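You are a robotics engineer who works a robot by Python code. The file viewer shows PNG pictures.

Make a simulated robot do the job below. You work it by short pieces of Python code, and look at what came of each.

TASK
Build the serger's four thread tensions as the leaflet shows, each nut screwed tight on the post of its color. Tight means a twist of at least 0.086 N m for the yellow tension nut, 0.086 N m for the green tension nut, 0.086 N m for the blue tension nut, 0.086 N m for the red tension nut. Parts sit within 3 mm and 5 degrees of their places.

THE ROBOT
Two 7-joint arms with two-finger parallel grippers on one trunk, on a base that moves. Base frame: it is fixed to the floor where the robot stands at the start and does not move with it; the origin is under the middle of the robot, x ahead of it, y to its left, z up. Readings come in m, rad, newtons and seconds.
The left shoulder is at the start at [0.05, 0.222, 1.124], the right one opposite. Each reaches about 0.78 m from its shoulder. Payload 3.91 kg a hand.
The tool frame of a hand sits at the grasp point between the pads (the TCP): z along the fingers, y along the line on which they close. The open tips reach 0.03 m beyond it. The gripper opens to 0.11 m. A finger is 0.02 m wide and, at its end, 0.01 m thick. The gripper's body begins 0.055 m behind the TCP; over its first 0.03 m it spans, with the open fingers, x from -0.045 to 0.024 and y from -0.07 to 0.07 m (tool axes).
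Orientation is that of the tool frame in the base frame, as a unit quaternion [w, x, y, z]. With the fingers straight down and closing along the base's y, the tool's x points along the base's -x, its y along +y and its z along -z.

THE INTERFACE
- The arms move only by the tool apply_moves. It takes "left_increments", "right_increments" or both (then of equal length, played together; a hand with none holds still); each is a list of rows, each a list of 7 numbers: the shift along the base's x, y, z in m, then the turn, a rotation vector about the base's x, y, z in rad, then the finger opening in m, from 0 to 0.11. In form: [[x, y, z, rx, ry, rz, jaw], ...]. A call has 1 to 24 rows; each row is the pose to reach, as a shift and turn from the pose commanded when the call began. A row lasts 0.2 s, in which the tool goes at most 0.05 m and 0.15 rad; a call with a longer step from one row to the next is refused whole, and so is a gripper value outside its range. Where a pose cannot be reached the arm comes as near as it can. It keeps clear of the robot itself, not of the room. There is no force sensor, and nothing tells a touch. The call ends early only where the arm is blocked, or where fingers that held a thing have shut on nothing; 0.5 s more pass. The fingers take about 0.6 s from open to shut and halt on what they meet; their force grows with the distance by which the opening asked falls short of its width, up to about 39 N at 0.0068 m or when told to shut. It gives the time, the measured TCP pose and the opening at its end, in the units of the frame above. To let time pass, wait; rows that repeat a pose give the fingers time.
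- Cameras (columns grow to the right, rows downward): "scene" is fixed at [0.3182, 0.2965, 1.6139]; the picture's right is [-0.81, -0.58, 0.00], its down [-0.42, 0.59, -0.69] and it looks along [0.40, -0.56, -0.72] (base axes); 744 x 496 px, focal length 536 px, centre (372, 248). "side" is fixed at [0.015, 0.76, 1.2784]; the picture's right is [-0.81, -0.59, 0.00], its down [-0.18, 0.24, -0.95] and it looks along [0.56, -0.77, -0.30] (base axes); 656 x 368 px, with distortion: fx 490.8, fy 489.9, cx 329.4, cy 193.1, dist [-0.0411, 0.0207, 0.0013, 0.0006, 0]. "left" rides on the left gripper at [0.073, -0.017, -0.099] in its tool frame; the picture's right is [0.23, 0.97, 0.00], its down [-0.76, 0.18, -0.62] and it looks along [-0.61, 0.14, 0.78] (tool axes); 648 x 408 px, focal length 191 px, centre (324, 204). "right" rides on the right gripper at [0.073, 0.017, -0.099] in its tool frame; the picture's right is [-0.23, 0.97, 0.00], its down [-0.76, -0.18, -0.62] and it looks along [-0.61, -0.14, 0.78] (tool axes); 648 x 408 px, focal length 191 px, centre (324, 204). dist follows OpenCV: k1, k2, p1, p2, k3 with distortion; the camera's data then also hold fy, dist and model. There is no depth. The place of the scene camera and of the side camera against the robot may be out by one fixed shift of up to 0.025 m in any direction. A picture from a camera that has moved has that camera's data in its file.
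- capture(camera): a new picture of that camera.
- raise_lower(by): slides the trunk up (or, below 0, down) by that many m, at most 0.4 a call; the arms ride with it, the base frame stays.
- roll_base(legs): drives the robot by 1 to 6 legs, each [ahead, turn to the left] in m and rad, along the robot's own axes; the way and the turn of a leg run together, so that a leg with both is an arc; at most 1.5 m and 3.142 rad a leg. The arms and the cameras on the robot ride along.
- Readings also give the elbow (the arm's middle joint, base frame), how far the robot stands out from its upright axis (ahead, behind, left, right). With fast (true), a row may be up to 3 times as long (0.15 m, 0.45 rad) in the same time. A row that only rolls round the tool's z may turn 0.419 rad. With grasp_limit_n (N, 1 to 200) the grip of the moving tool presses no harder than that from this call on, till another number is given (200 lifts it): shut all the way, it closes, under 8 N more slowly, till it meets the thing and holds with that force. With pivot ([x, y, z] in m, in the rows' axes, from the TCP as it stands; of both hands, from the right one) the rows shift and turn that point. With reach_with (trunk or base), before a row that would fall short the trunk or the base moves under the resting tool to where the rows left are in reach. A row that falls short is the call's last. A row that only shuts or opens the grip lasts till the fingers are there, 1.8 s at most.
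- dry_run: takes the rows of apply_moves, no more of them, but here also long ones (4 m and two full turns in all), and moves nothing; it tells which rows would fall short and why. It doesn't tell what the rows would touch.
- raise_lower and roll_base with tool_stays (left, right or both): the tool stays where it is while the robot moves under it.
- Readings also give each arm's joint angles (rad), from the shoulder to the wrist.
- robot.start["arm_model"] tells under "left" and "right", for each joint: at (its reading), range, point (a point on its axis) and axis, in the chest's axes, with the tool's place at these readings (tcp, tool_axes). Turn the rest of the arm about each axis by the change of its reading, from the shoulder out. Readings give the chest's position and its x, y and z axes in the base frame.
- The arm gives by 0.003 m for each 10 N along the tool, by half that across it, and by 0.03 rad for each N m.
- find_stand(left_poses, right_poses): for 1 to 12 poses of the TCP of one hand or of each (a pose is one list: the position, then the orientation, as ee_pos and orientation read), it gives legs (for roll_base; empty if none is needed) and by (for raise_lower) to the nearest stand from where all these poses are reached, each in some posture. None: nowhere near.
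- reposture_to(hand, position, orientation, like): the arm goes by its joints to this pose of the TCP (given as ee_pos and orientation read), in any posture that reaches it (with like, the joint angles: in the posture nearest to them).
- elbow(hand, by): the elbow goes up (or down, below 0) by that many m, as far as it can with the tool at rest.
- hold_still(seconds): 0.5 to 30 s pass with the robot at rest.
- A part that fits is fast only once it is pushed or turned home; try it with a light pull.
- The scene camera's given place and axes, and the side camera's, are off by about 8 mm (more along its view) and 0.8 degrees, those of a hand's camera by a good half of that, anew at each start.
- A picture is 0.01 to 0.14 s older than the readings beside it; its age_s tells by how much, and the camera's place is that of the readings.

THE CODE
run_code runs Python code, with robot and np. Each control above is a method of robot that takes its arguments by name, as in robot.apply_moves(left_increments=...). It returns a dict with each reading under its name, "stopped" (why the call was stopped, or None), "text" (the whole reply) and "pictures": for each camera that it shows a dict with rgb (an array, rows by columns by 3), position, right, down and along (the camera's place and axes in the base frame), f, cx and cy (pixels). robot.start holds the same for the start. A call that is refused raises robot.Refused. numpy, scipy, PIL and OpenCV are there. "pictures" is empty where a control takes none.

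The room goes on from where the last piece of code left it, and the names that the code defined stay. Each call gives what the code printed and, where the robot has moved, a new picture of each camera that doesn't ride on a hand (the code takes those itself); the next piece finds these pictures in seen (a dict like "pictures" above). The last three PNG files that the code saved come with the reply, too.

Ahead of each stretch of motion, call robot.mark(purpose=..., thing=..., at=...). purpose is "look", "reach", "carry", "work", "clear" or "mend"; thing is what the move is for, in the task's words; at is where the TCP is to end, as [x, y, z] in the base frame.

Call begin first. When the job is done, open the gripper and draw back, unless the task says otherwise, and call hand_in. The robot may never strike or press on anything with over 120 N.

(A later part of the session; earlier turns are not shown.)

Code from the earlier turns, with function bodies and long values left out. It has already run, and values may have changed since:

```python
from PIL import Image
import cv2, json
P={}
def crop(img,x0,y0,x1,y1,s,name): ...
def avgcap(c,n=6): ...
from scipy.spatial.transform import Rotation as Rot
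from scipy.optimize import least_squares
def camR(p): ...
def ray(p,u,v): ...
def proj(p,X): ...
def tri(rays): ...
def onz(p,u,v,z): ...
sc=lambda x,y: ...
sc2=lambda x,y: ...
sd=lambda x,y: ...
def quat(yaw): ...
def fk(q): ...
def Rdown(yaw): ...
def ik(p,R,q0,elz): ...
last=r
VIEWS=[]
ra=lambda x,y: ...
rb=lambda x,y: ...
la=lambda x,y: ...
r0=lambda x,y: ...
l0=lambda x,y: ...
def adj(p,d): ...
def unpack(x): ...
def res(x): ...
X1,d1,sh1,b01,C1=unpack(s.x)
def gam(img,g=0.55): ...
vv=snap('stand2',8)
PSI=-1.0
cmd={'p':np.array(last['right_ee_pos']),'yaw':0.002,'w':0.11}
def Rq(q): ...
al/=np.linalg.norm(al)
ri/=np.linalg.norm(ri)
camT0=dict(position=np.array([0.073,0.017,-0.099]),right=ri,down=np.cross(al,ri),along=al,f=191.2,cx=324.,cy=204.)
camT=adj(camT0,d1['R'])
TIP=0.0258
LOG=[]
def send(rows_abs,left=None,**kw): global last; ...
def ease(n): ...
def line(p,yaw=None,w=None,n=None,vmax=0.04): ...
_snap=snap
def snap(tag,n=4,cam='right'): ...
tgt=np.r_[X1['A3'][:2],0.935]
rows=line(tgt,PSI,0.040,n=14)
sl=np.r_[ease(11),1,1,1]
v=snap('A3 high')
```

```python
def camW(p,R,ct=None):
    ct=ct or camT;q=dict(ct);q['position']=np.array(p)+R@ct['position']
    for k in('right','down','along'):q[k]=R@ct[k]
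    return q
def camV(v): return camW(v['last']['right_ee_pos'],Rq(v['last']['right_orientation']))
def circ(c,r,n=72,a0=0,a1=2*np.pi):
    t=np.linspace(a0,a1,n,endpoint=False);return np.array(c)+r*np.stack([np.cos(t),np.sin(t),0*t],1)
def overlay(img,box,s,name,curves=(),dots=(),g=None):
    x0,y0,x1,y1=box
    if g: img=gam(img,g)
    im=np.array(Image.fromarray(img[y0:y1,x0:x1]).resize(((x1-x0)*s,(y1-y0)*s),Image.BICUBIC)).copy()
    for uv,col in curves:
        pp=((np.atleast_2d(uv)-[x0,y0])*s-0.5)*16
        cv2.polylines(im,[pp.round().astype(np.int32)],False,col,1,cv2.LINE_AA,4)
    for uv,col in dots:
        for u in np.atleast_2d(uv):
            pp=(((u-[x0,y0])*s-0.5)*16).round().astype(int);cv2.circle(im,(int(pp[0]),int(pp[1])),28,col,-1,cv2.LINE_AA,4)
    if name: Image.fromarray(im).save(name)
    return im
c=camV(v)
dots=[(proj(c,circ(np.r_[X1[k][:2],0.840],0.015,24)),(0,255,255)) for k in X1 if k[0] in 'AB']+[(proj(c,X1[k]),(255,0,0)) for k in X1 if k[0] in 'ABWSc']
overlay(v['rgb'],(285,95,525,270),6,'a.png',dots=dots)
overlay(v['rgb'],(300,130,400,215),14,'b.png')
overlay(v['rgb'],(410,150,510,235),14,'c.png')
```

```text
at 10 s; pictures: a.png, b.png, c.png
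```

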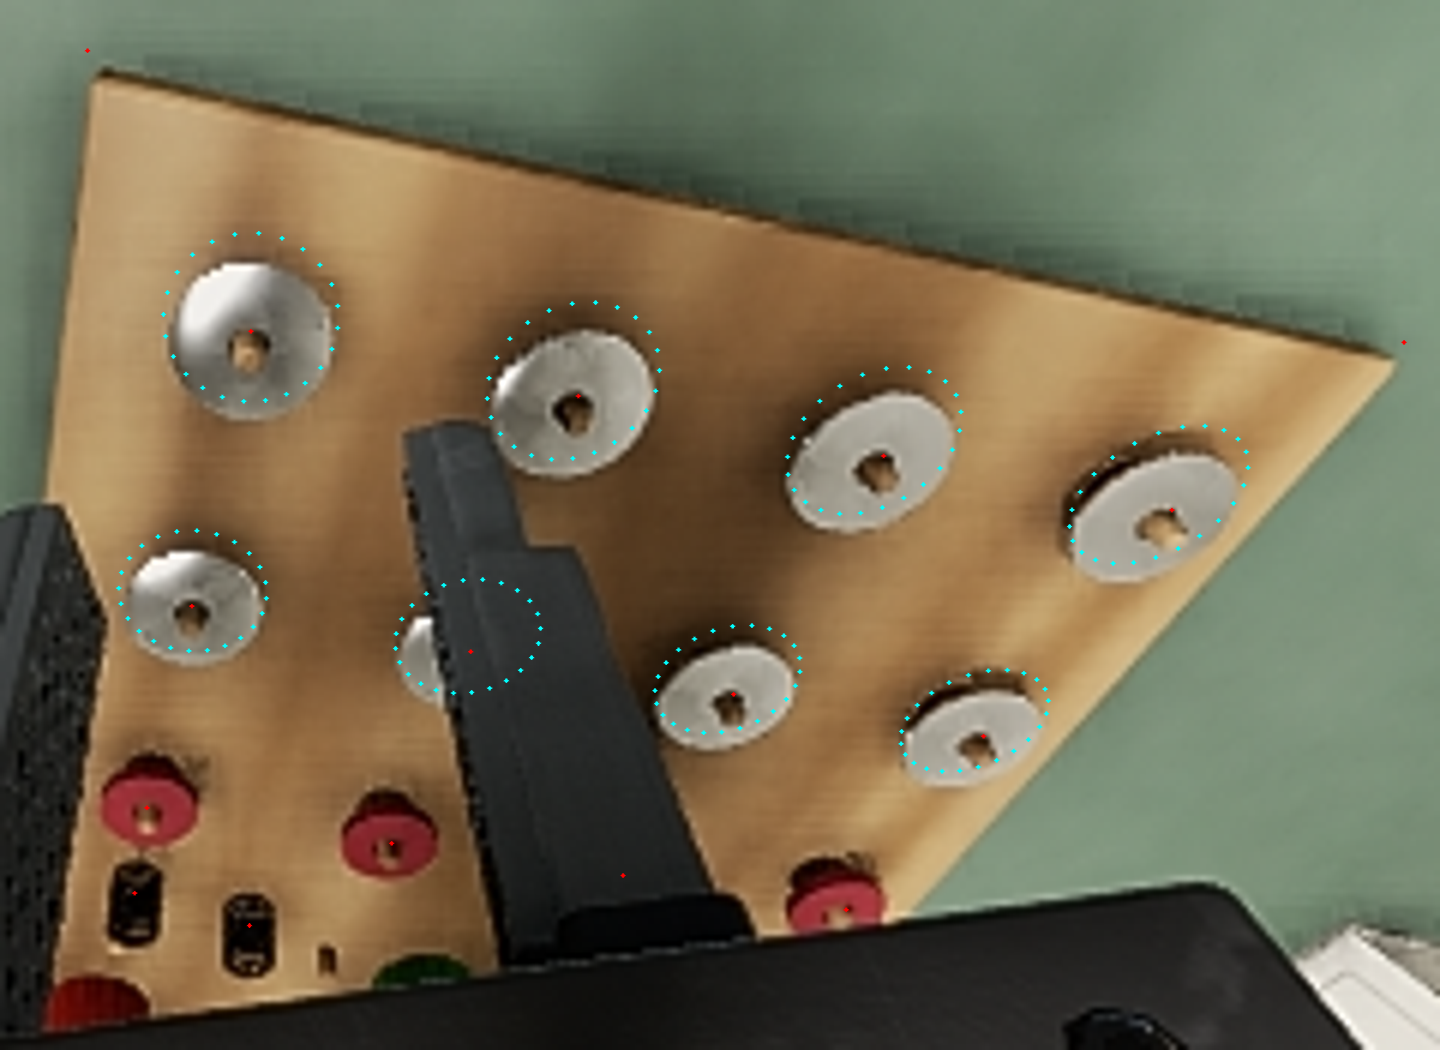

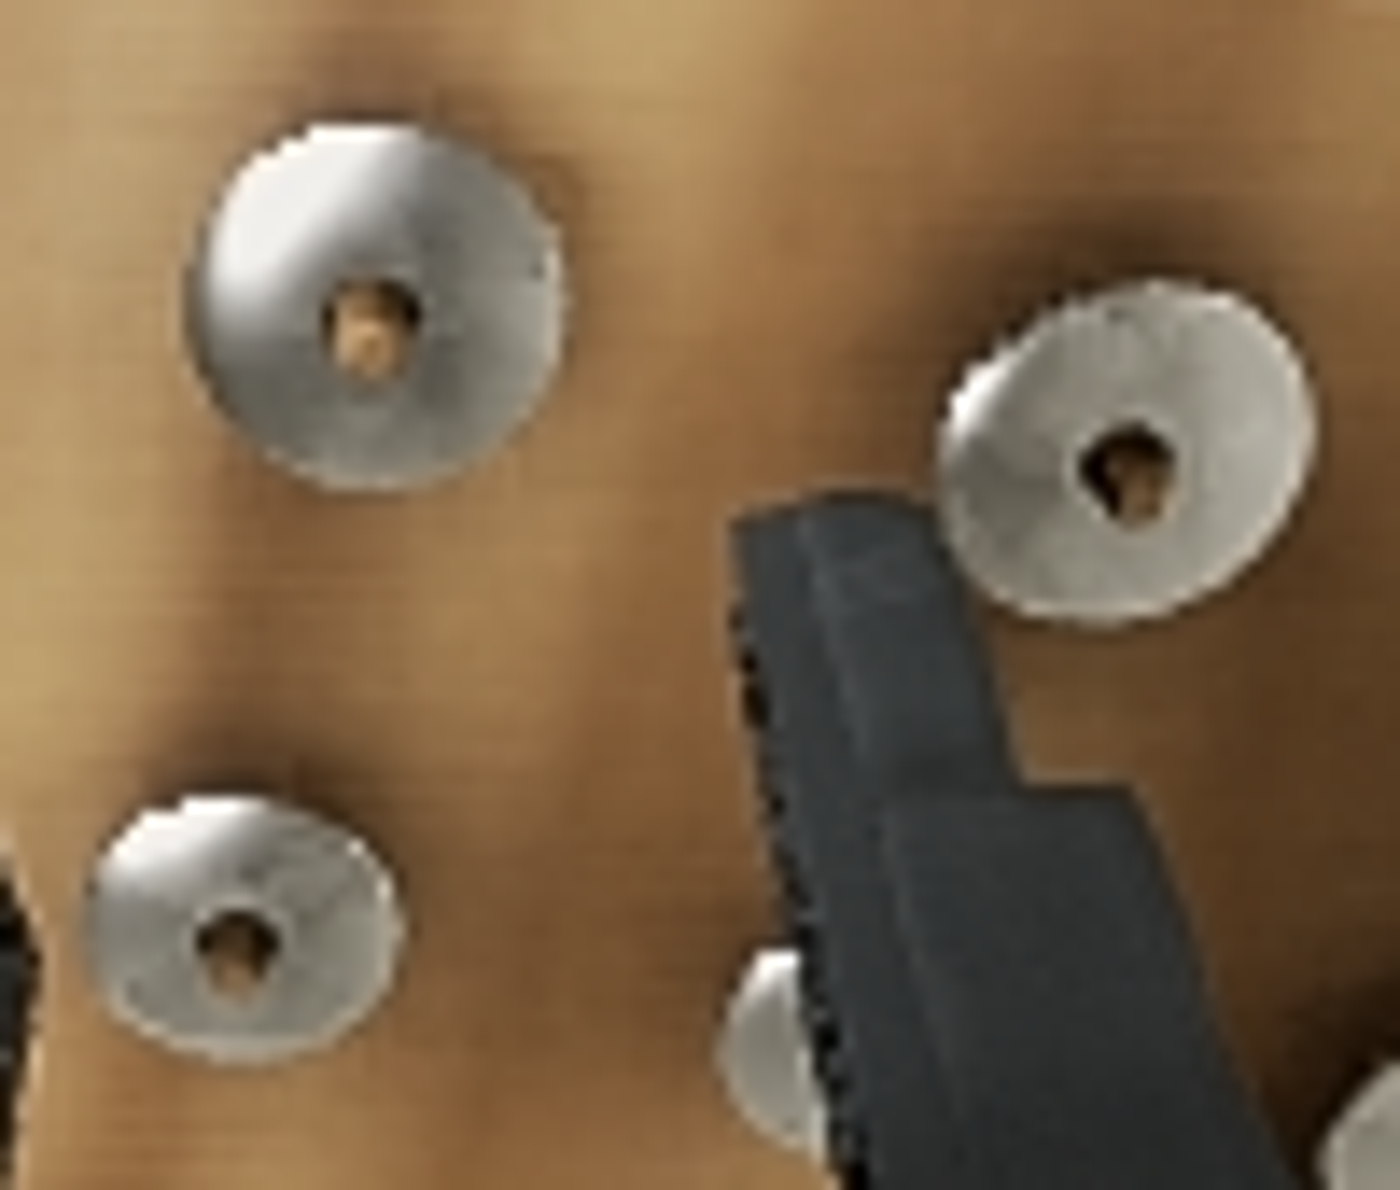

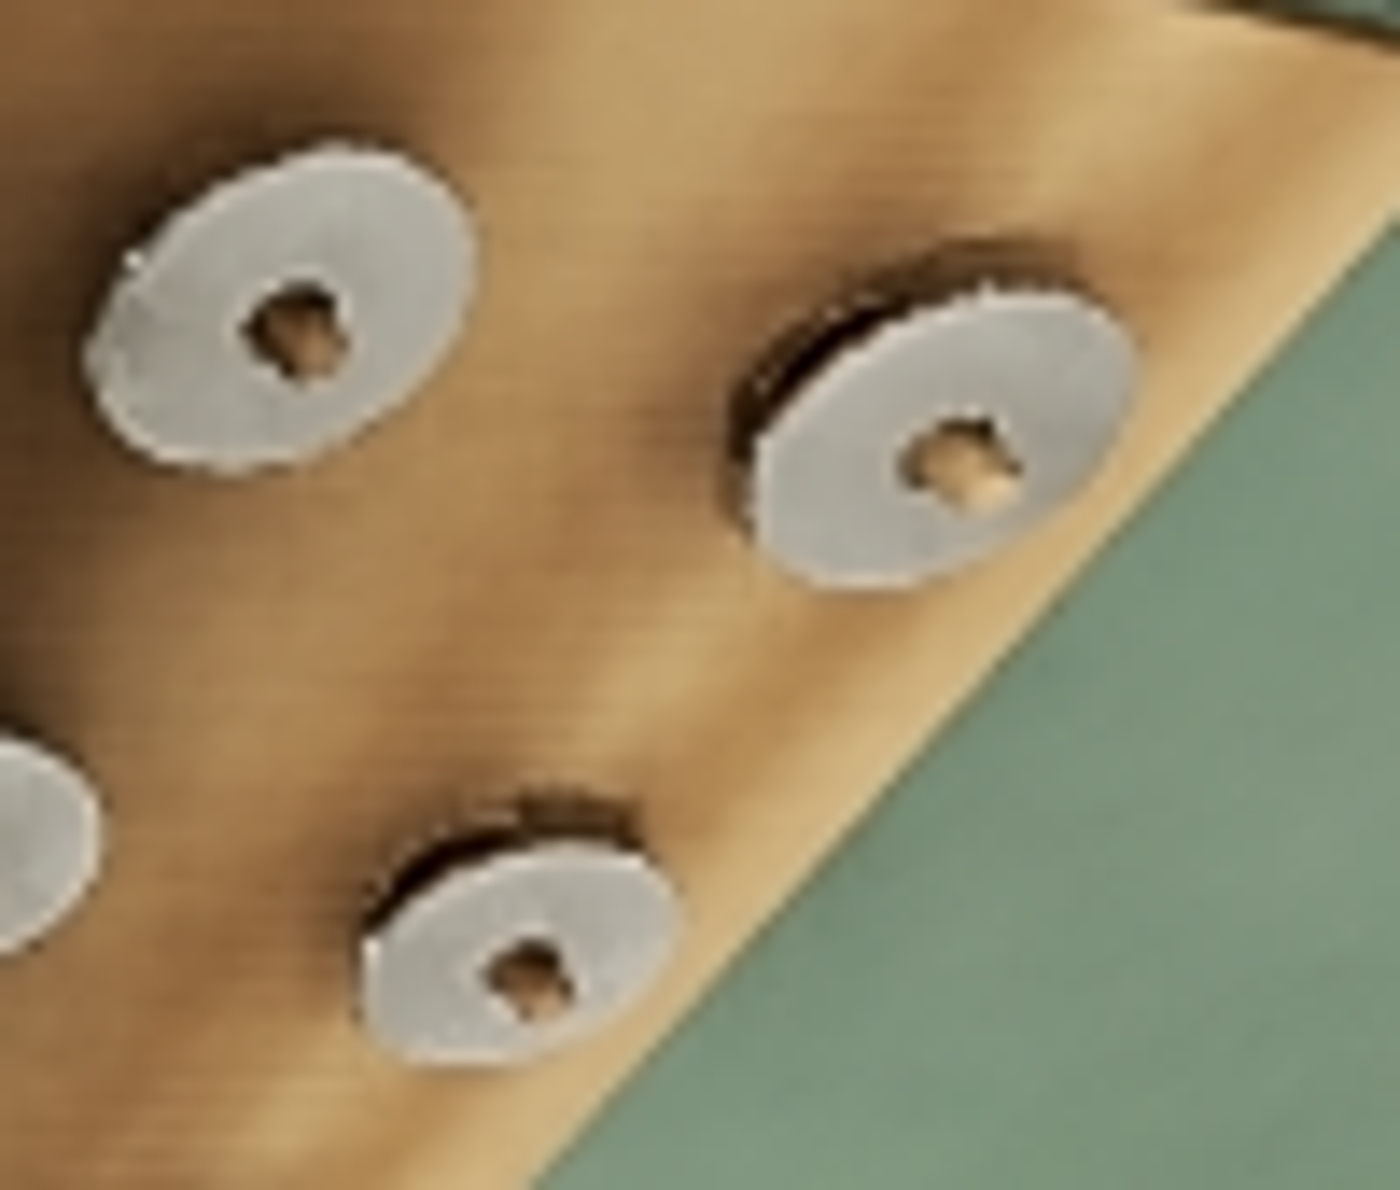

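```python
from scipy.ndimage import map_coordinates,gaussian_filter1d
def samp(img,uv):
    return np.stack([map_coordinates(img[...,k].astype(np.float32),[uv[...,1]-.5,uv[...,0]-.5],order=1,mode='nearest') for k in range(3)],-1)
def cls(c,kind):
    R,G,B=c[...,0],c[...,1],c[...,2];mx=c.max(-1);mn=c.min(-1);sat=(mx-mn)/(mx+1e-3)
    if kind=='disc': return (sat<0.24)&(mx>88)
    if kind in('wash','r'): return (R>1.9*G)&(R>1.6*B)&(R>45)&(G-B<0.13*R)
    if kind=='y': return (sat>0.55)&(G>0.72*R)&(R>G)&(mx>55)&(B<0.42*R)
    if kind=='g': return (G>1.55*R)&(G>1.3*B)&(G>35)
    if kind=='b': return (B>1.6*R)&(B>1.3*G)&(B>40)
    if kind=='dark': return mx<45
    if kind=='plate': return (sat<0.2)&(mx>120)&(R>=G-4)
    if kind=='wood': return (R>1.1*G)&(G>1.15*B)&(R>75)
def finger_mask(w,margin=2):
    m=np.zeros((408,648),np.uint8)
    for sg in(-1,1):
        for (z0,z1,th) in[(0.0,TIP+.0005,0.0105),(-0.05,0.008,0.017)]:
            P8=np.array([[x,sg*(w/2+y),z] for x in(-.0102,.0102) for y in(0,th) for z in(z0,z1)])
            cv2.fillConvexPoly(m,cv2.convexHull(((proj(camT,P8)-.5)*16).round().astype(np.int32)),1,8,4)
    cv2.fillPoly(m,[np.array([[90,408],[135,340],[170,281],[490,241],[546,307],[600,408]],np.int32)],1)
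    if margin: m=cv2.dilate(m,np.ones((2*margin+1,)*2,np.uint8))
    return m>0
def edges(img,uv,nrm,kind,mask,rad=5.):
    t=np.arange(-rad-2,rad+2.01,0.25);out=[];idx=[]
    pr=samp(img,uv[:,None,:]+t[None,:,None]*nrm[:,None,:]);inside=cls(pr,kind).astype(float)
    g=np.linalg.norm(gaussian_filter1d(pr,2.4,axis=1,order=1),axis=2)
    for i in range(len(uv)):
        cs=np.r_[0,np.cumsum(inside[i])];j=np.arange(8,len(t)-8)
        sc_=(cs[j]-cs[j-8])-(cs[j+8]-cs[j])-0.15*np.abs(t[j]);k=j[np.argmax(sc_)]
        if sc_.max()<6: continue
        kk=k-5+np.argmax(g[i,k-5:k+6])
        a,b,c_=g[i,kk-1:kk+2]
        if not(b>=a and b>=c_) or a-2*b+c_==0: continue
        e=uv[i]+nrm[i]*(t[kk]+0.25*0.5*(a-c_)/(a-2*b+c_))
        if 2<e[0]<646 and 2<e[1]<406 and not mask[int(e[1]),int(e[0])]: out.append(e)
    return np.array(out).reshape(-1,2)
def circ_edges(img,cam,c,r,kind,mask,rad=5.,n=60):
    if (np.array(c)-cam['position'])@cam['along']<0.04: return np.zeros((0,2))
    uv=proj(cam,circ(c,r,n));tg=np.roll(uv,-1,0)-np.roll(uv,1,0);nr=np.stack([tg[:,1],-tg[:,0]],1);nr/=np.linalg.norm(nr,axis=1)[:,None]
    if np.mean(np.sum(nr*(uv-uv.mean(0)),1))<0:nr=-nr
    return edges(img,uv,nr,kind,mask,rad)
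def back(cam,uv,z):
    d=np.c_[(uv[:,0]-cam['cx'])/cam['f'],(uv[:,1]-cam['cy'])/cam['f'],np.ones(len(uv))]@np.array([cam['right'],cam['down'],cam['along']])
    return cam['position'][:2]+d[:,:2]*((z-cam['position'][2])/d[:,2])[:,None]
def circ_res(cam,uv,c,r,h=0):
    """pixel distance of uv from the outline of an upright cylinder with top centre c (h: height below the top)"""
    def F(u):
        a=back(cam,u,c[2])-c[:2]
        if h:
            b=back(cam,u,c[2]-h)-c[:2];d=b-a;s=np.clip(-np.sum(a*d,1)/np.sum(d*d,1),0,1);a=a+s[:,None]*d
        return np.linalg.norm(a,axis=1)-r
    f0=F(uv);g=np.hypot(F(uv+[.1,0])-f0,F(uv+[0,.1])-f0)/.1
    return f0/g
MAP={k:np.r_[X1[k][:2],0.840] for k in X1 if k[0] in 'AB'}
MAP.update({k:np.r_[X1[k][:2],0.841] for k in X1 if k[0]=='W'})
MAP.update({k:X1[k].copy() for k in X1 if k[0] in'CN'})
RAD={'A':0.0143,'W':0.0113,'C':0.0235,'N':0.015};HT={'A':0,'W':0.003,'C':0,'N':0.02}
ty=lambda k:'A' if k[0]=='B' else k[0]
kind=lambda k:{'A':'disc','W':'wash'}.get(ty(k),k[1])
GONE=set()
def pose_cam(v,d,ct=None):
    return camW(np.array(v['last']['right_ee_pos'])+d[:3],Rot.from_rotvec(d[3:]).as_matrix()@Rq(v['last']['right_orientation']),ct)
def extract(v,rad):
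    c=pose_cam(v,v.get('d',np.zeros(6)));m=finger_mask(v['last']['right_width']);E={}
    if 'xmask' in v: m=m|v['xmask']
    for k in MAP:
        if k in v.setdefault('gone',set(GONE)):continue
        e=circ_edges(v['rgb'],c,MAP[k]-[0,0,HT[ty(k)]/2],RAD[ty(k)],kind(k),m,rad+(8 if k[0]=='N' else 0))
        if len(e)>=10:
            e=e[np.abs(circ_res(c,e,MAP[k],RAD[ty(k)],HT[ty(k)]))<rad]
            if len(e)>=10:E[k]=e
    v['E']=E
def locate(v,rads=(6,2),sp=0.001,sr=0.002):
    for rad in rads:
        extract(v,rad)
        def f(d):
            c=pose_cam(v,d)
            return np.concatenate([circ_res(c,e,MAP[k],RAD[ty(k)],HT[ty(k)])/0.5 for k,e in v['E'].items()]+[d[:3]/sp,d[3:]/sr])
        s=least_squares(f,v.get('d',np.zeros(6)),loss='soft_l1',x_scale=1e-3);v['d']=s.x
    v['p']=np.array(v['last']['right_ee_pos'])+s.x[:3];v['R']=Rot.from_rotvec(s.x[3:]).as_matrix()@Rq(v['last']['right_orientation']);v['cam']=pose_cam(v,s.x)
    print(v['tag'],'d',(s.x*1e3).round(1),'rms px',round(0.5*np.sqrt(np.mean(s.fun**2)),2),'n',len(v['E']),'| p-cmd',((v['p']-v['cmd']['p'])*1e3).round(1),'rot',(Rot.from_matrix(v['R']@Rdown(v['cmd']['yaw']).T).as_rotvec()*1e3).round(1))
for vv in VIEWS: locate(vv)
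def show(v,box,s,name,g=None):
    return overlay(v['rgb'],box,s,name,dots=[(e,(0,255,255)) for e in v['E'].values()],curves=[(proj(v['cam'],circ(MAP[k],RAD[ty(k)])),(255,0,255)) for k in v['E']],g=g)
show(VIEWS[0],(160,0,500,220),4,'a.png');_=show(VIEWS[1],(285,95,525,270),6,'b.png')
```

```text
stand d [-2.4  0.5 -1.2  1.4  1.6  1.1] rms px 0.45 n 20 | p-cmd [-2.4  0.5 -1.2] rot [ 1.4 -0.4 -0.9]
A3 high d [-1.1  3.2 -1.2  3.2  3.3  0.6] rms px 0.42 n 11 | p-cmd [-2.1  3.3 -3.1] rot [ 5.1  6.8 -0.9]
at 10 s; pictures: a.png, b.png
```

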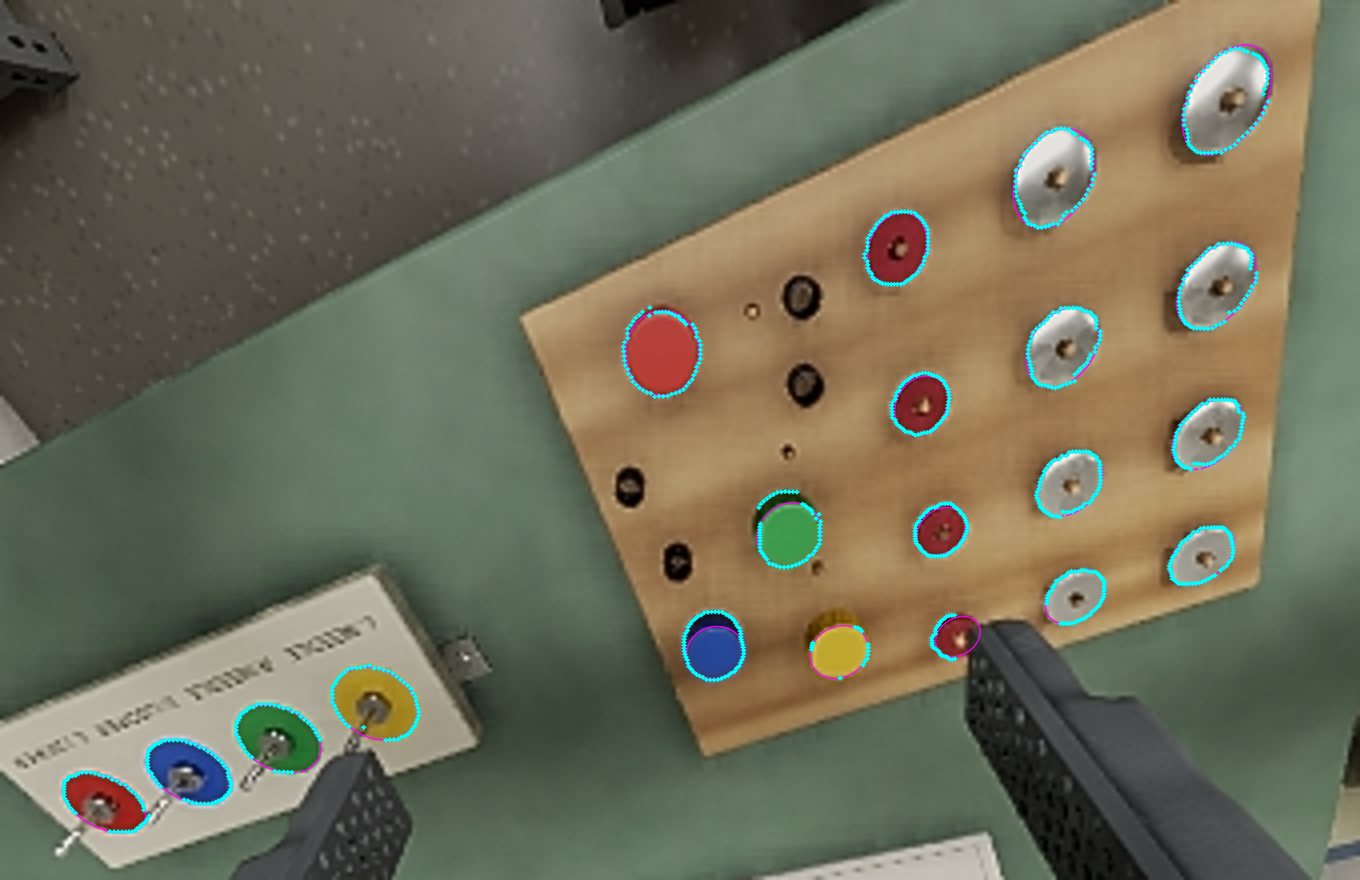

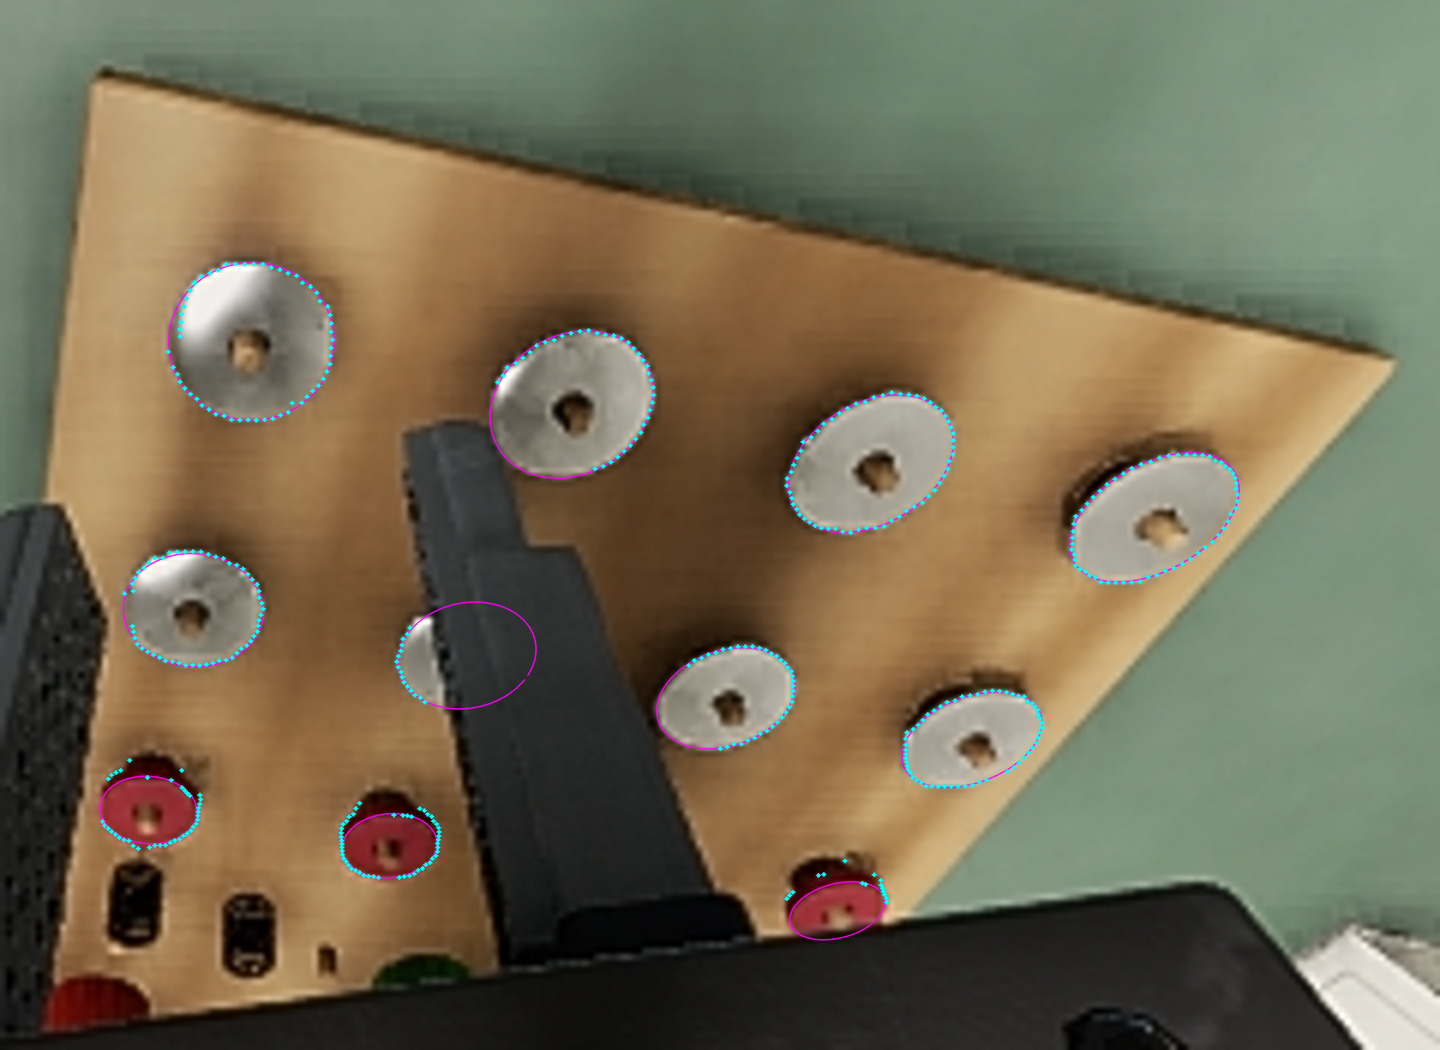

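```python
send(line(cmd['p']+[0.002,-0.0033,-0.052],n=4))
v=snap('A3 low');v['d']=VIEWS[1]['d'].copy();locate(v)
show(v,(260,90,560,270),5,'a.png');_=overlay(v['rgb'],(280,135,380,220),14,'b.png',g=0.7)
```

```text
t 10.8 cmd [0.5891 0.0533 0.883 ] -1.0 err mm [ 0.4 -0.2  0.3] rot [ 0.002  0.004 -0.002] w 0.0407 q [1.639, 0.073, -1.805, 1.852, -1.564, 1.33, -0.372] cz 1.1252
["right joints allow a turn about the tool's z of: [3.316, -2.618]"]
A3 low d [-2.2  4.6 -2.9 -0.3  3.6  2.5] rms px 0.34 n 8 | p-cmd [-1.8  4.4 -2.6] rot [1.6 7.1 0.9]
at 11 s; pictures: scene, side, a.png, b.png
```

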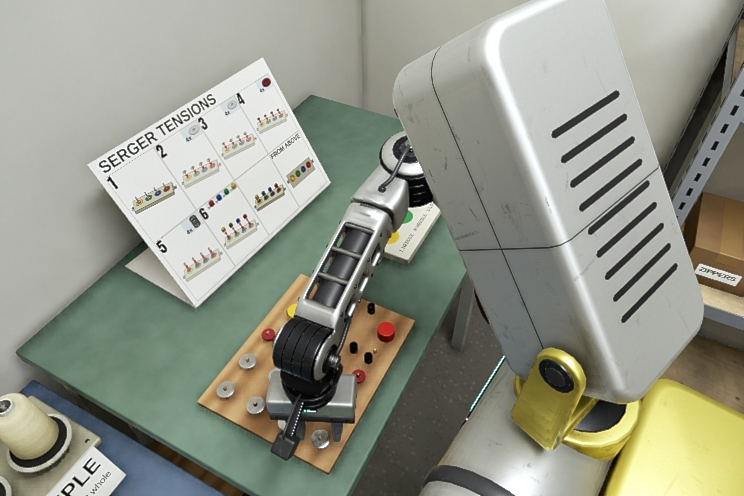

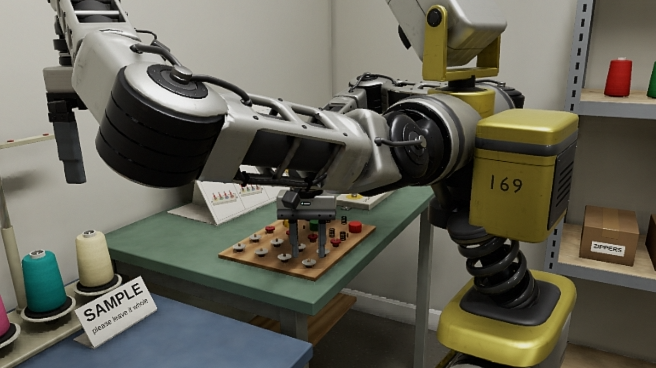

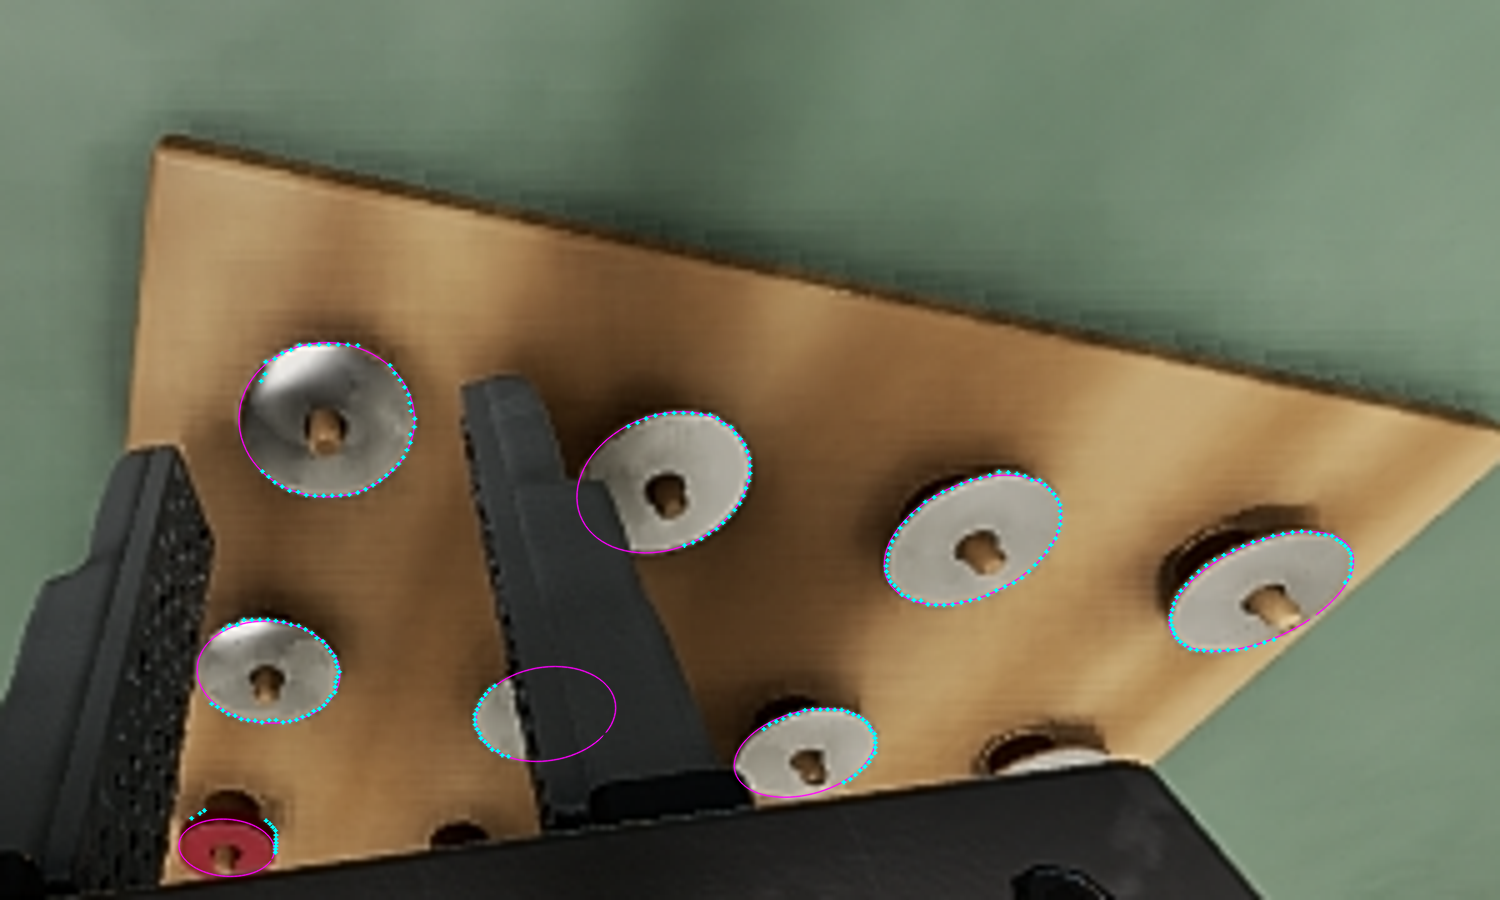

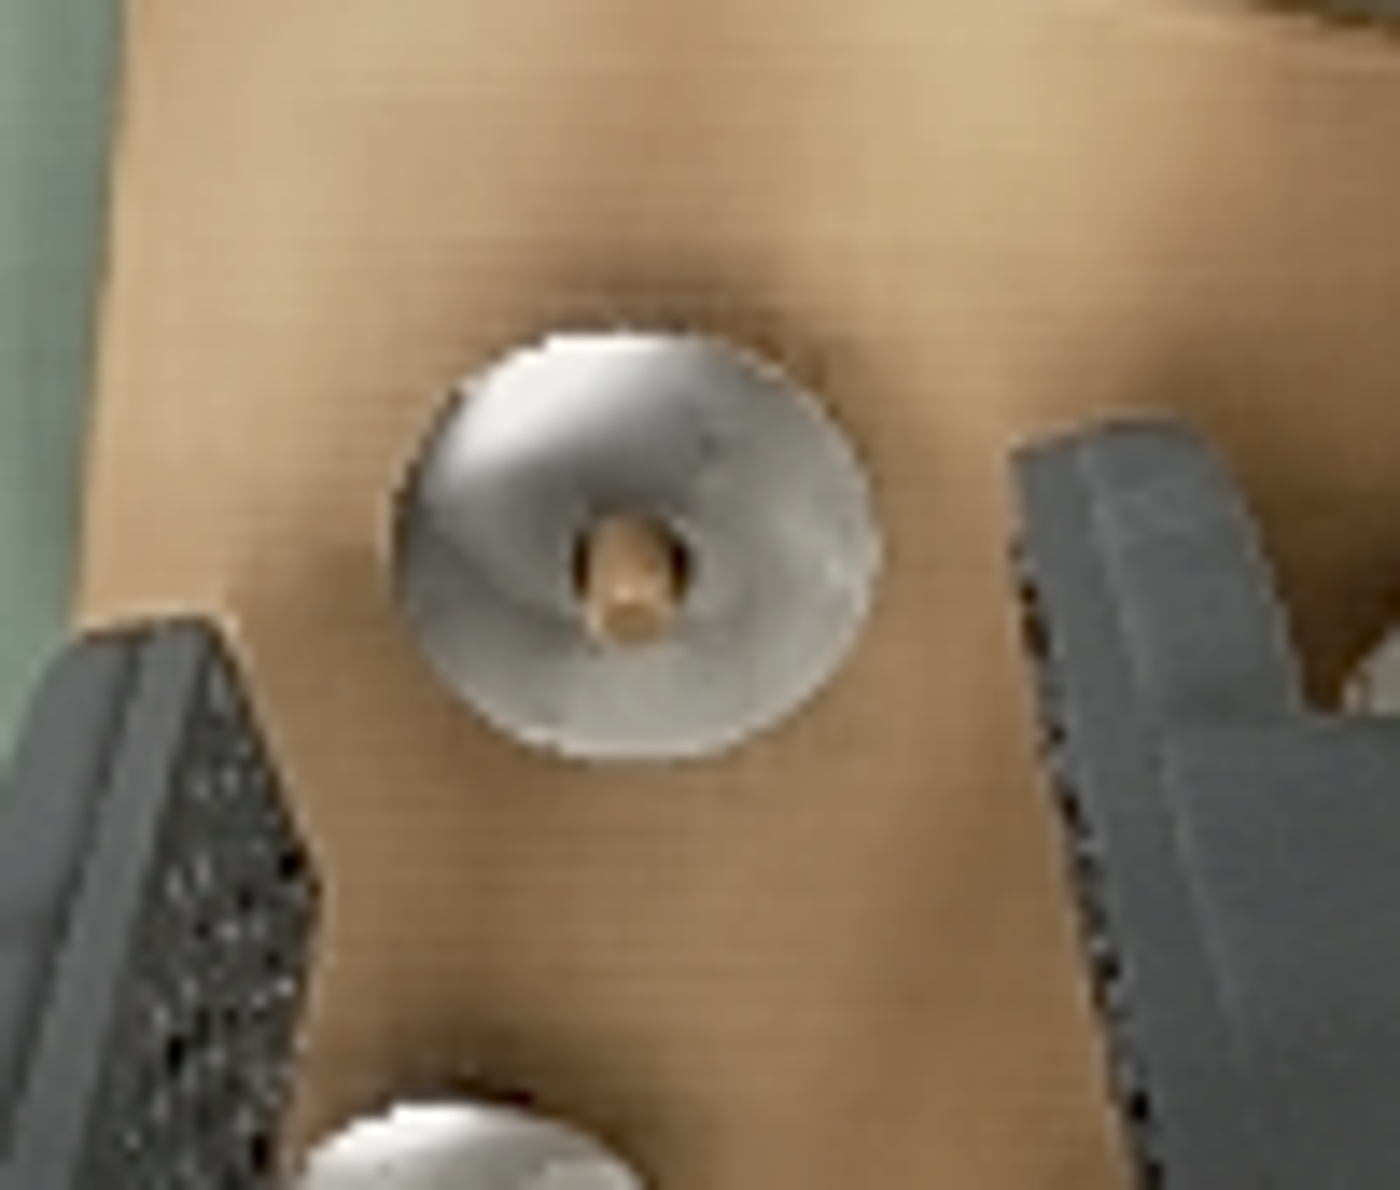

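```python
def rect_from(a,b,c_):  # a: near-left, b: far-left, c_: near-right
    u=b-a;w=a-c_;ctr=(b+c_)/2
    return np.array([ctr[0],ctr[1],a[2],np.arctan2(-w[0],w[1]),np.linalg.norm(u),np.linalg.norm(w)])
RECT={'wood':rect_from(X1['c1'],X1['c0'],X1['c3']),'plate':rect_from(X1['p1'],X1['p0'],X1['p2'])}
def rect_pts(r):
    c,s=np.cos(r[3]),np.sin(r[3])
    return np.array([[r[0]+c*a*r[4]/2-s*b*r[5]/2,r[1]+s*a*r[4]/2+c*b*r[5]/2,r[2]] for a,b in[(-1,-1),(1,-1),(1,1),(-1,1)]])
def line_res(cam,uv,a,b):
    n=np.array([cam['right'],cam['down'],cam['along']])@np.cross(a-cam['position'],b-cam['position'])
    return (n[0]*(uv[:,0]-cam['cx'])+n[1]*(uv[:,1]-cam['cy'])+n[2]*cam['f'])/np.hypot(n[0],n[1])
_extract=extract
def extract(v,rad):
    _extract(v,rad)
    c=pose_cam(v,v.get('d',np.zeros(6)));m=finger_mask(v['last']['right_width'],3);v['L']={}
    if 'xmask' in v: m=m|v['xmask']
    for k,r in RECT.items():
        Q=rect_pts(r)
        for i in range(4):
            a,b=Q[i],Q[(i+1)%4];X=a+np.linspace(.04,.96,30)[:,None]*(b-a)
            X=X[((X-c['position'])@c['along']>0.05)&(np.linalg.norm(X-c['position'],axis=1)<(0.6 if c['position'][2]>1.15 else 0.36))]
            if len(X)<4: continue
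            o=np.cross(b-a,[0,0,1.]);o/=np.linalg.norm(o)
            uv=proj(c,X);tg=proj(c,X+(b-a)*.001)-uv;nr=np.stack([tg[:,1],-tg[:,0]],1);nr/=np.linalg.norm(nr,axis=1)[:,None]
            nr*=np.sign(np.sum(nr*(proj(c,X+o*.001)-uv),1))[:,None]
            e=edges(v['rgb'],uv,nr,k,m,rad)
            if len(e)>=4:v['L'][k,i]=e
def view_res(v,c,MAP,RAD,RECT):
    r=[circ_res(c,e,MAP[k],RAD[ty(k)],HT[ty(k)])/{'A':.5,'C':.5,'W':1.2,'N':.9}[ty(k)] for k,e in v['E'].items()]
    for (k,i),e in v['L'].items():
        Q=rect_pts(RECT[k]);r.append(line_res(c,e,Q[i],Q[(i+1)%4])/0.6)
    return r
def locate(v,rads=(5,2),sp=0.0015,sr=0.002,quiet=False):
    for rad in rads:
        extract(v,rad)
        f=lambda d:np.concatenate(view_res(v,pose_cam(v,d),MAP,RAD,RECT)+[d[:3]/sp,d[3:]/sr])
        s=least_squares(f,v.get('d',np.zeros(6)),loss='soft_l1',x_scale=1e-3);v['d']=s.x
    fin(v,0.5*np.sqrt(np.mean(s.fun**2)),quiet)
def fin(v,rms=0,quiet=False):
    d=v['d'];v['p']=np.array(v['last']['right_ee_pos'])+d[:3];v['R']=Rot.from_rotvec(d[3:]).as_matrix()@Rq(v['last']['right_orientation']);v['cam']=pose_cam(v,d)
    if not quiet: print(v['tag'],'d',(d*1e3).round(1),'rms',round(rms,2),'n',len(v['E']),len(v['L']),'| p-cmd',((v['p']-v['cmd']['p'])*1e3).round(2),'rot',(Rot.from_matrix(v['R']@Rdown(v['cmd']['yaw']).T).as_rotvec()*1e3).round(1))
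FING=[((252.8,187.2),1,-.055),((402.3,156.8),1,.055),((263.6,205.8),-1,-.055),((401.1,180.2),-1,.055),
      ((280+219/14,135+614/14),1,-.02035),((280+326/14,135+884/14),-1,-.02035),((280+1007/14,135+452/14),1,.02035)]
from scipy.sparse import lil_matrix
def BA(views):
    global camT,TIP,dcam
    ks=[k for k in MAP];ts=['A','W','C','N'];n=len(ks)
    z0={t:np.mean([MAP[k][2] for k in ks if ty(k)==t]) for t in ts}
    x0=np.r_[np.concatenate([MAP[k][:2] for k in ks]),[z0[t] for t in ts],[RAD[t] for t in ts],RECT['wood'],RECT['plate'],dcam,TIP,0.0098,np.zeros(3),np.concatenate([v['d'] for v in views])]
    o=2*n
    def un(x):
        Mp={k:np.r_[x[2*i:2*i+2],x[o+ts.index(ty(k))]] for i,k in enumerate(ks)}
        return Mp,dict(zip(ts,x[o+4:o+8])),{'wood':x[o+8:o+14],'plate':x[o+14:o+20]},x[o+20:o+26],x[o+26],x[o+27],x[o+28:o+31],x[o+31:].reshape(-1,6)
    def blocks(x):
        Mp,Rd,Rc,dc,tip,hw,off,D=un(x);ct=adj(camT0,dc)
        g=[(x[:o+20]-x0[:o+20])/0.01,(dc-d1['R'])/np.r_[[.003]*3,[.005]*3],[(tip-0.0255)/0.0005,(Mp['Cy'][2]-Rc['plate'][2])/0.0004]]
        g+=[(proj(ct,[sx*hw,y,tip])-uv)/0.25 for uv,sx,y in FING]
        out=[np.concatenate(g)]
        for v,d in zip(views,D):
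            p=np.array(v['last']['right_ee_pos'])+d[:3]
            out.append(np.concatenate(view_res(v,pose_cam(v,d,ct),Mp,Rd,Rc)+[d[:3]/0.001,d[3:]/0.0012,(p-v['cmd']['p']-off)/0.0007]))
        return out
    b=blocks(x0);S=lil_matrix((sum(map(len,b)),len(x0)),dtype=int);S[:,:o+31]=1;i0=len(b[0])
    for j,bb in enumerate(b[1:]): S[i0:i0+len(bb),o+31+6*j:o+37+6*j]=1;i0+=len(bb)
    from scipy.optimize._numdiff import approx_derivative,group_columns
    f=lambda x:np.concatenate(blocks(x));G=group_columns(S)
    s=least_squares(f,x0,jac=lambda x:approx_derivative(f,x,method='2-point',abs_step=1e-7,sparsity=(S,G)).toarray(),loss='soft_l1',x_scale=1e-3,max_nfev=15)
    Mp,Rd,Rc,dcam,TIP,hw,off,D=un(s.x);MAP.update(Mp);RAD.update(Rd);RECT.update(Rc);camT=adj(camT0,dcam)
    for v,d,bb in zip(views,D,blocks(s.x)[1:]): v['d']=d.copy();fin(v,0.5*np.sqrt(np.mean(bb**2)))
    print('dcam',dcam,'tip',TIP,hw,'off',off,'\nRAD',{k:round(float(a),5) for k,a in RAD.items()},'\n',RECT)
    for k in MAP:print(k,MAP[k],end='; ')
dcam=d1['R'].copy()
for vv in VIEWS: locate(vv,quiet=True)
BA(VIEWS)
show(VIEWS[0],(140,0,500,220),4,'a.png');_=show(v,(260,90,560,270),5,'b.png')
```

```text
stand d [-0.2  0.2 -0.2  0.3  0.7  0.1] rms 0.28 n 20 7 | p-cmd [-0.17  0.21 -0.18] rot [ 0.3 -1.3 -1.9]
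A3 high d [ 0.6 -0.4  0.7 -0.4 -0.  -0.9] rms 0.26 n 11 3 | p-cmd [-0.39 -0.34 -1.19] rot [ 1.5  3.5 -2.4]
A3 low d [-0.5  0.7 -0.6  0.   0.1  0.9] rms 0.22 n 8 3 | p-cmd [-0.09  0.49 -0.33] rot [ 1.9  3.6 -0.7]
dcam [-0.0002 -0.0036  0.0009  0.0014 -0.0081 -0.0047] tip 0.02552755129395949 0.00934014854864361 off [-0.0002  0.0001 -0.0005] 
RAD {'A': 0.01393, 'W': 0.01156, 'C': 0.02356, 'N': 0.01464} 
 {'wood': array([ 0.6896, -0.0483,  0.8324,  0.1397,  0.2371,  0.2975]), 'plate': array([ 0.7504, -0.4489,  0.8395,  0.1383,  0.1103,  0.2777])}
A0 [0.7593 0.0779 0.8436]; A1 [0.7024 0.0697 0.8436]; A2 [0.6456 0.0617 0.8436]; A3 [0.5885 0.0535 0.8436]; B0 [0.7673 0.021  0.8436]; B1 [0.7103 0.0129 0.8436]; B2 [0.6533 0.0048 0.8436]; B3 [ 0.5964 -0.0032  0.8436]; W0 [ 0.7757 -0.0364  0.8448]; W1 [ 0.7187 -0.0442  0.8448]; W2 [ 0.6616 -0.0524  0.8448]; W3 [ 0.6044 -0.0605  0.8448]; Cb [ 0.7659 -0.4823  0.8395]; Cg [ 0.7565 -0.4169  0.8395]; Cr [ 0.7749 -0.5477  0.8395]; Cy [ 0.7475 -0.3514  0.8395]; Nb [ 0.7546 -0.1602  0.8496]; Ng [ 0.7028 -0.1149  0.8496]; Nr [ 0.6182 -0.1572  0.8496]; Ny [ 0.768  -0.0963  0.8496];
at 11 s; pictures: a.png, b.png
```

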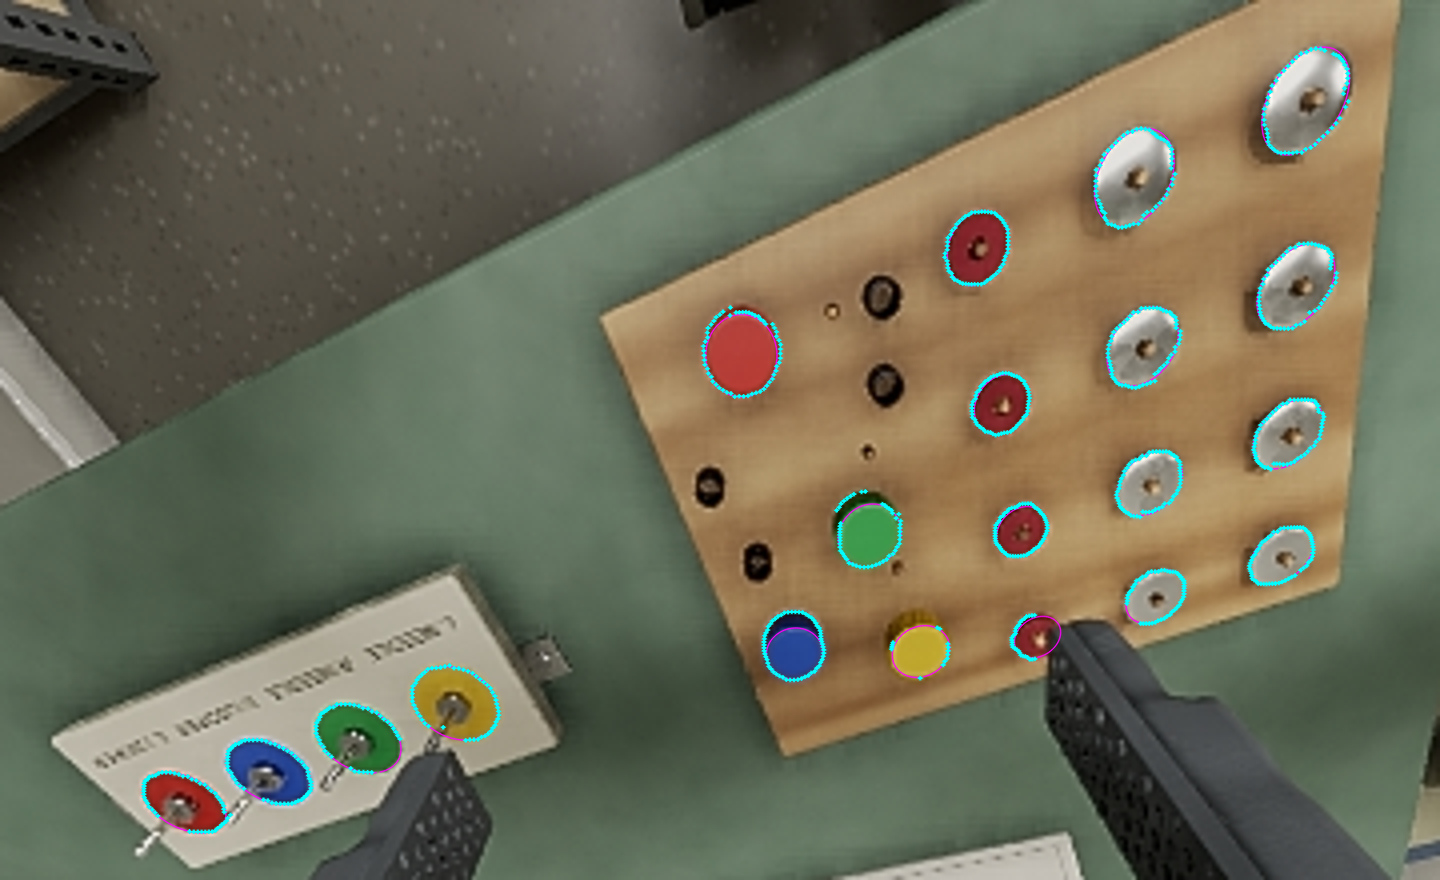

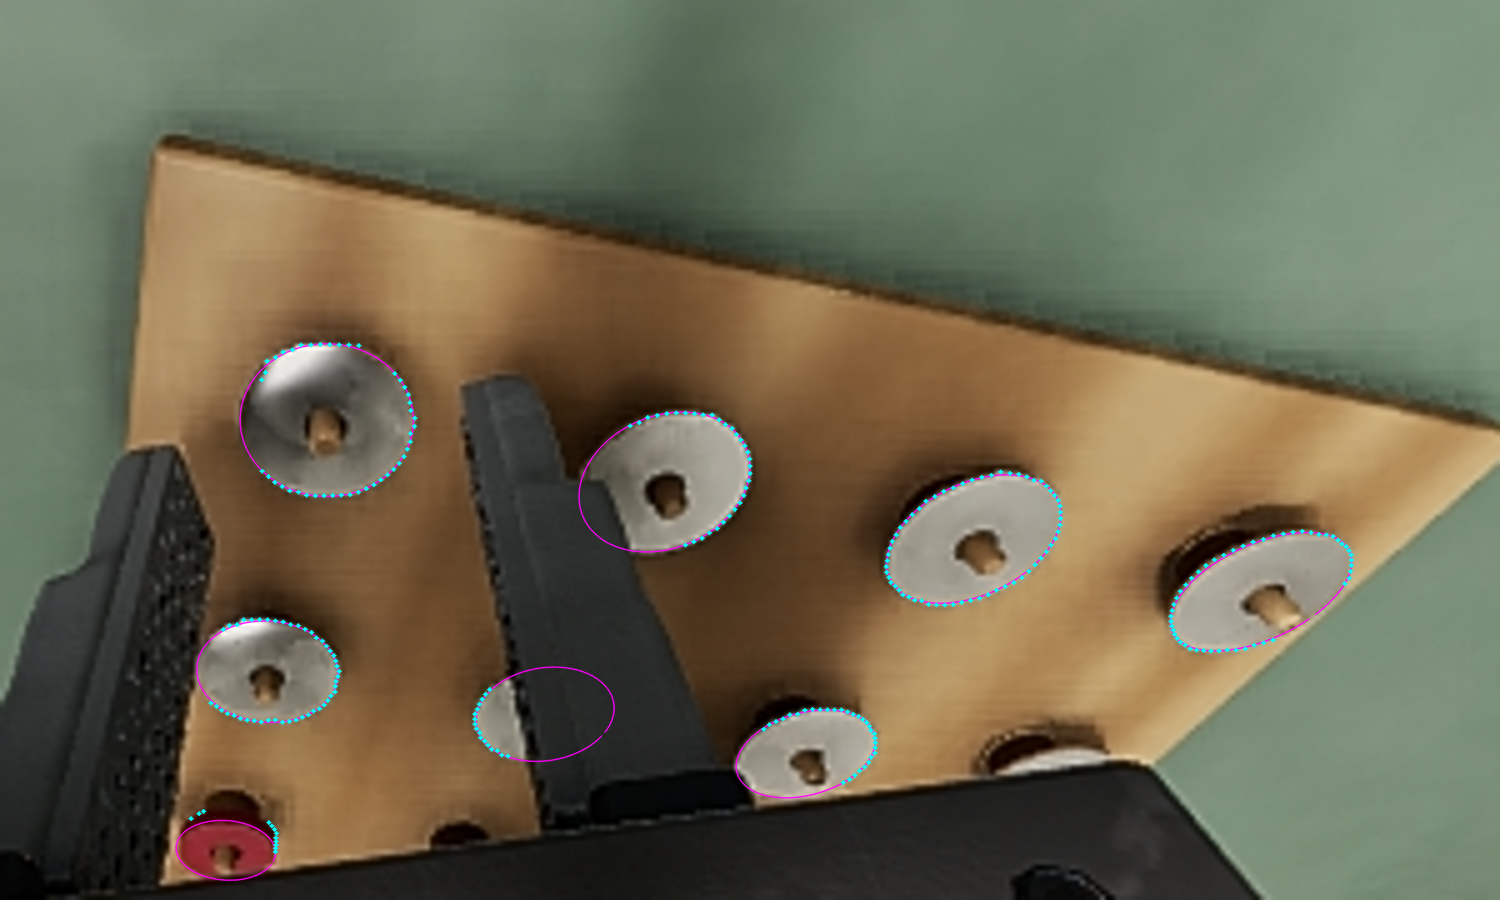

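```python
def send(rows_abs,left=None,tilt=None,quiet=False,**kw):
    global last
    rows=[]
    for i,r in enumerate(rows_abs):
        rv=np.array([0,0,r[3]-cmd['yaw']])
        if tilt is not None: rv=(Rot.from_rotvec(np.r_[tilt,0]*min(1,(i+1)/2))*Rot.from_rotvec(rv)).as_rotvec()
        rows.append([float(a) for a in [*(np.array(r[:3])-cmd['p']),*rv,r[4]]])
    if left is not None: kw['left_increments']=left
    last=robot.apply_moves(right_increments=rows,**kw)
    e=rows_abs[-1];cmd.update(p=np.array(e[:3],float),yaw=float(e[3]),w=float(e[4]))
    Rm=Rq(last['right_orientation']);er=Rot.from_matrix(Rm@Rdown(cmd['yaw']).T).as_rotvec()
    ep=np.array(last['right_ee_pos'])-cmd['p']
    LOG.append(dict(cmd=dict(cmd),ep=ep,er=er,q=last['right_joint angles'],w=last['right_width'],t=last['clock'],chest=last['chest position']))
    print('t',last['clock'],'cmd',cmd['p'],round(cmd['yaw'],3),'err',(ep*1e3).round(1),er.round(3),'w',last['right_width'],*(() if quiet else('q',last['right_joint angles'],'cz',last['chest position'][2])))
    extra=[l for l in last['text'].split('\n') if not l.startswith(('clock','left_','right_','trunk','robot x','stands','chest','right joints allow','left joints allow'))]
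    if extra: print(extra)
    if last['stopped']: raise RuntimeError(last['stopped'])
    return last
def withw(row,w): r=np.array(row,float);r[4]=w;return r
GD=0.020  # top of the held disc below the TCP
off=v['p']-v['cmd']['p']
rows=line(MAP['A3']+[0,0,GD]-off,n=3)
send(rows+[withw(rows[-1],0.0)],tilt=[-0.0018,-0.0035],grasp_limit_n=15)
GONE.add('A3');v=snap('A3 grip');locate(v)
show(v,(260,90,560,270),5,'a.png');_=overlay(v['rgb'],(280,145,380,230),14,'b.png',g=0.7,dots=[(proj(camT,circ([0,0,GD],RAD['A'],36)),(0,255,255))])
```

```text
t 12.9 cmd [0.5886 0.053  0.8639] -1.0 err [-1.2  0.7  0.3] [-0.002 -0.008 -0.002] w 0.0253 q [1.613, 0.066, -1.843, 1.85, -1.613, 1.306, -0.356] cz 1.1252
A3 grip d [ 0.7 -0.9  0.3 -0.7  0.2  0.8] rms 0.25 n 5 3 | p-cmd [-0.44 -0.19  0.63] rot [-2.8 -7.8 -0.8]
at 13 s; pictures: scene, side, a.png, b.png
```

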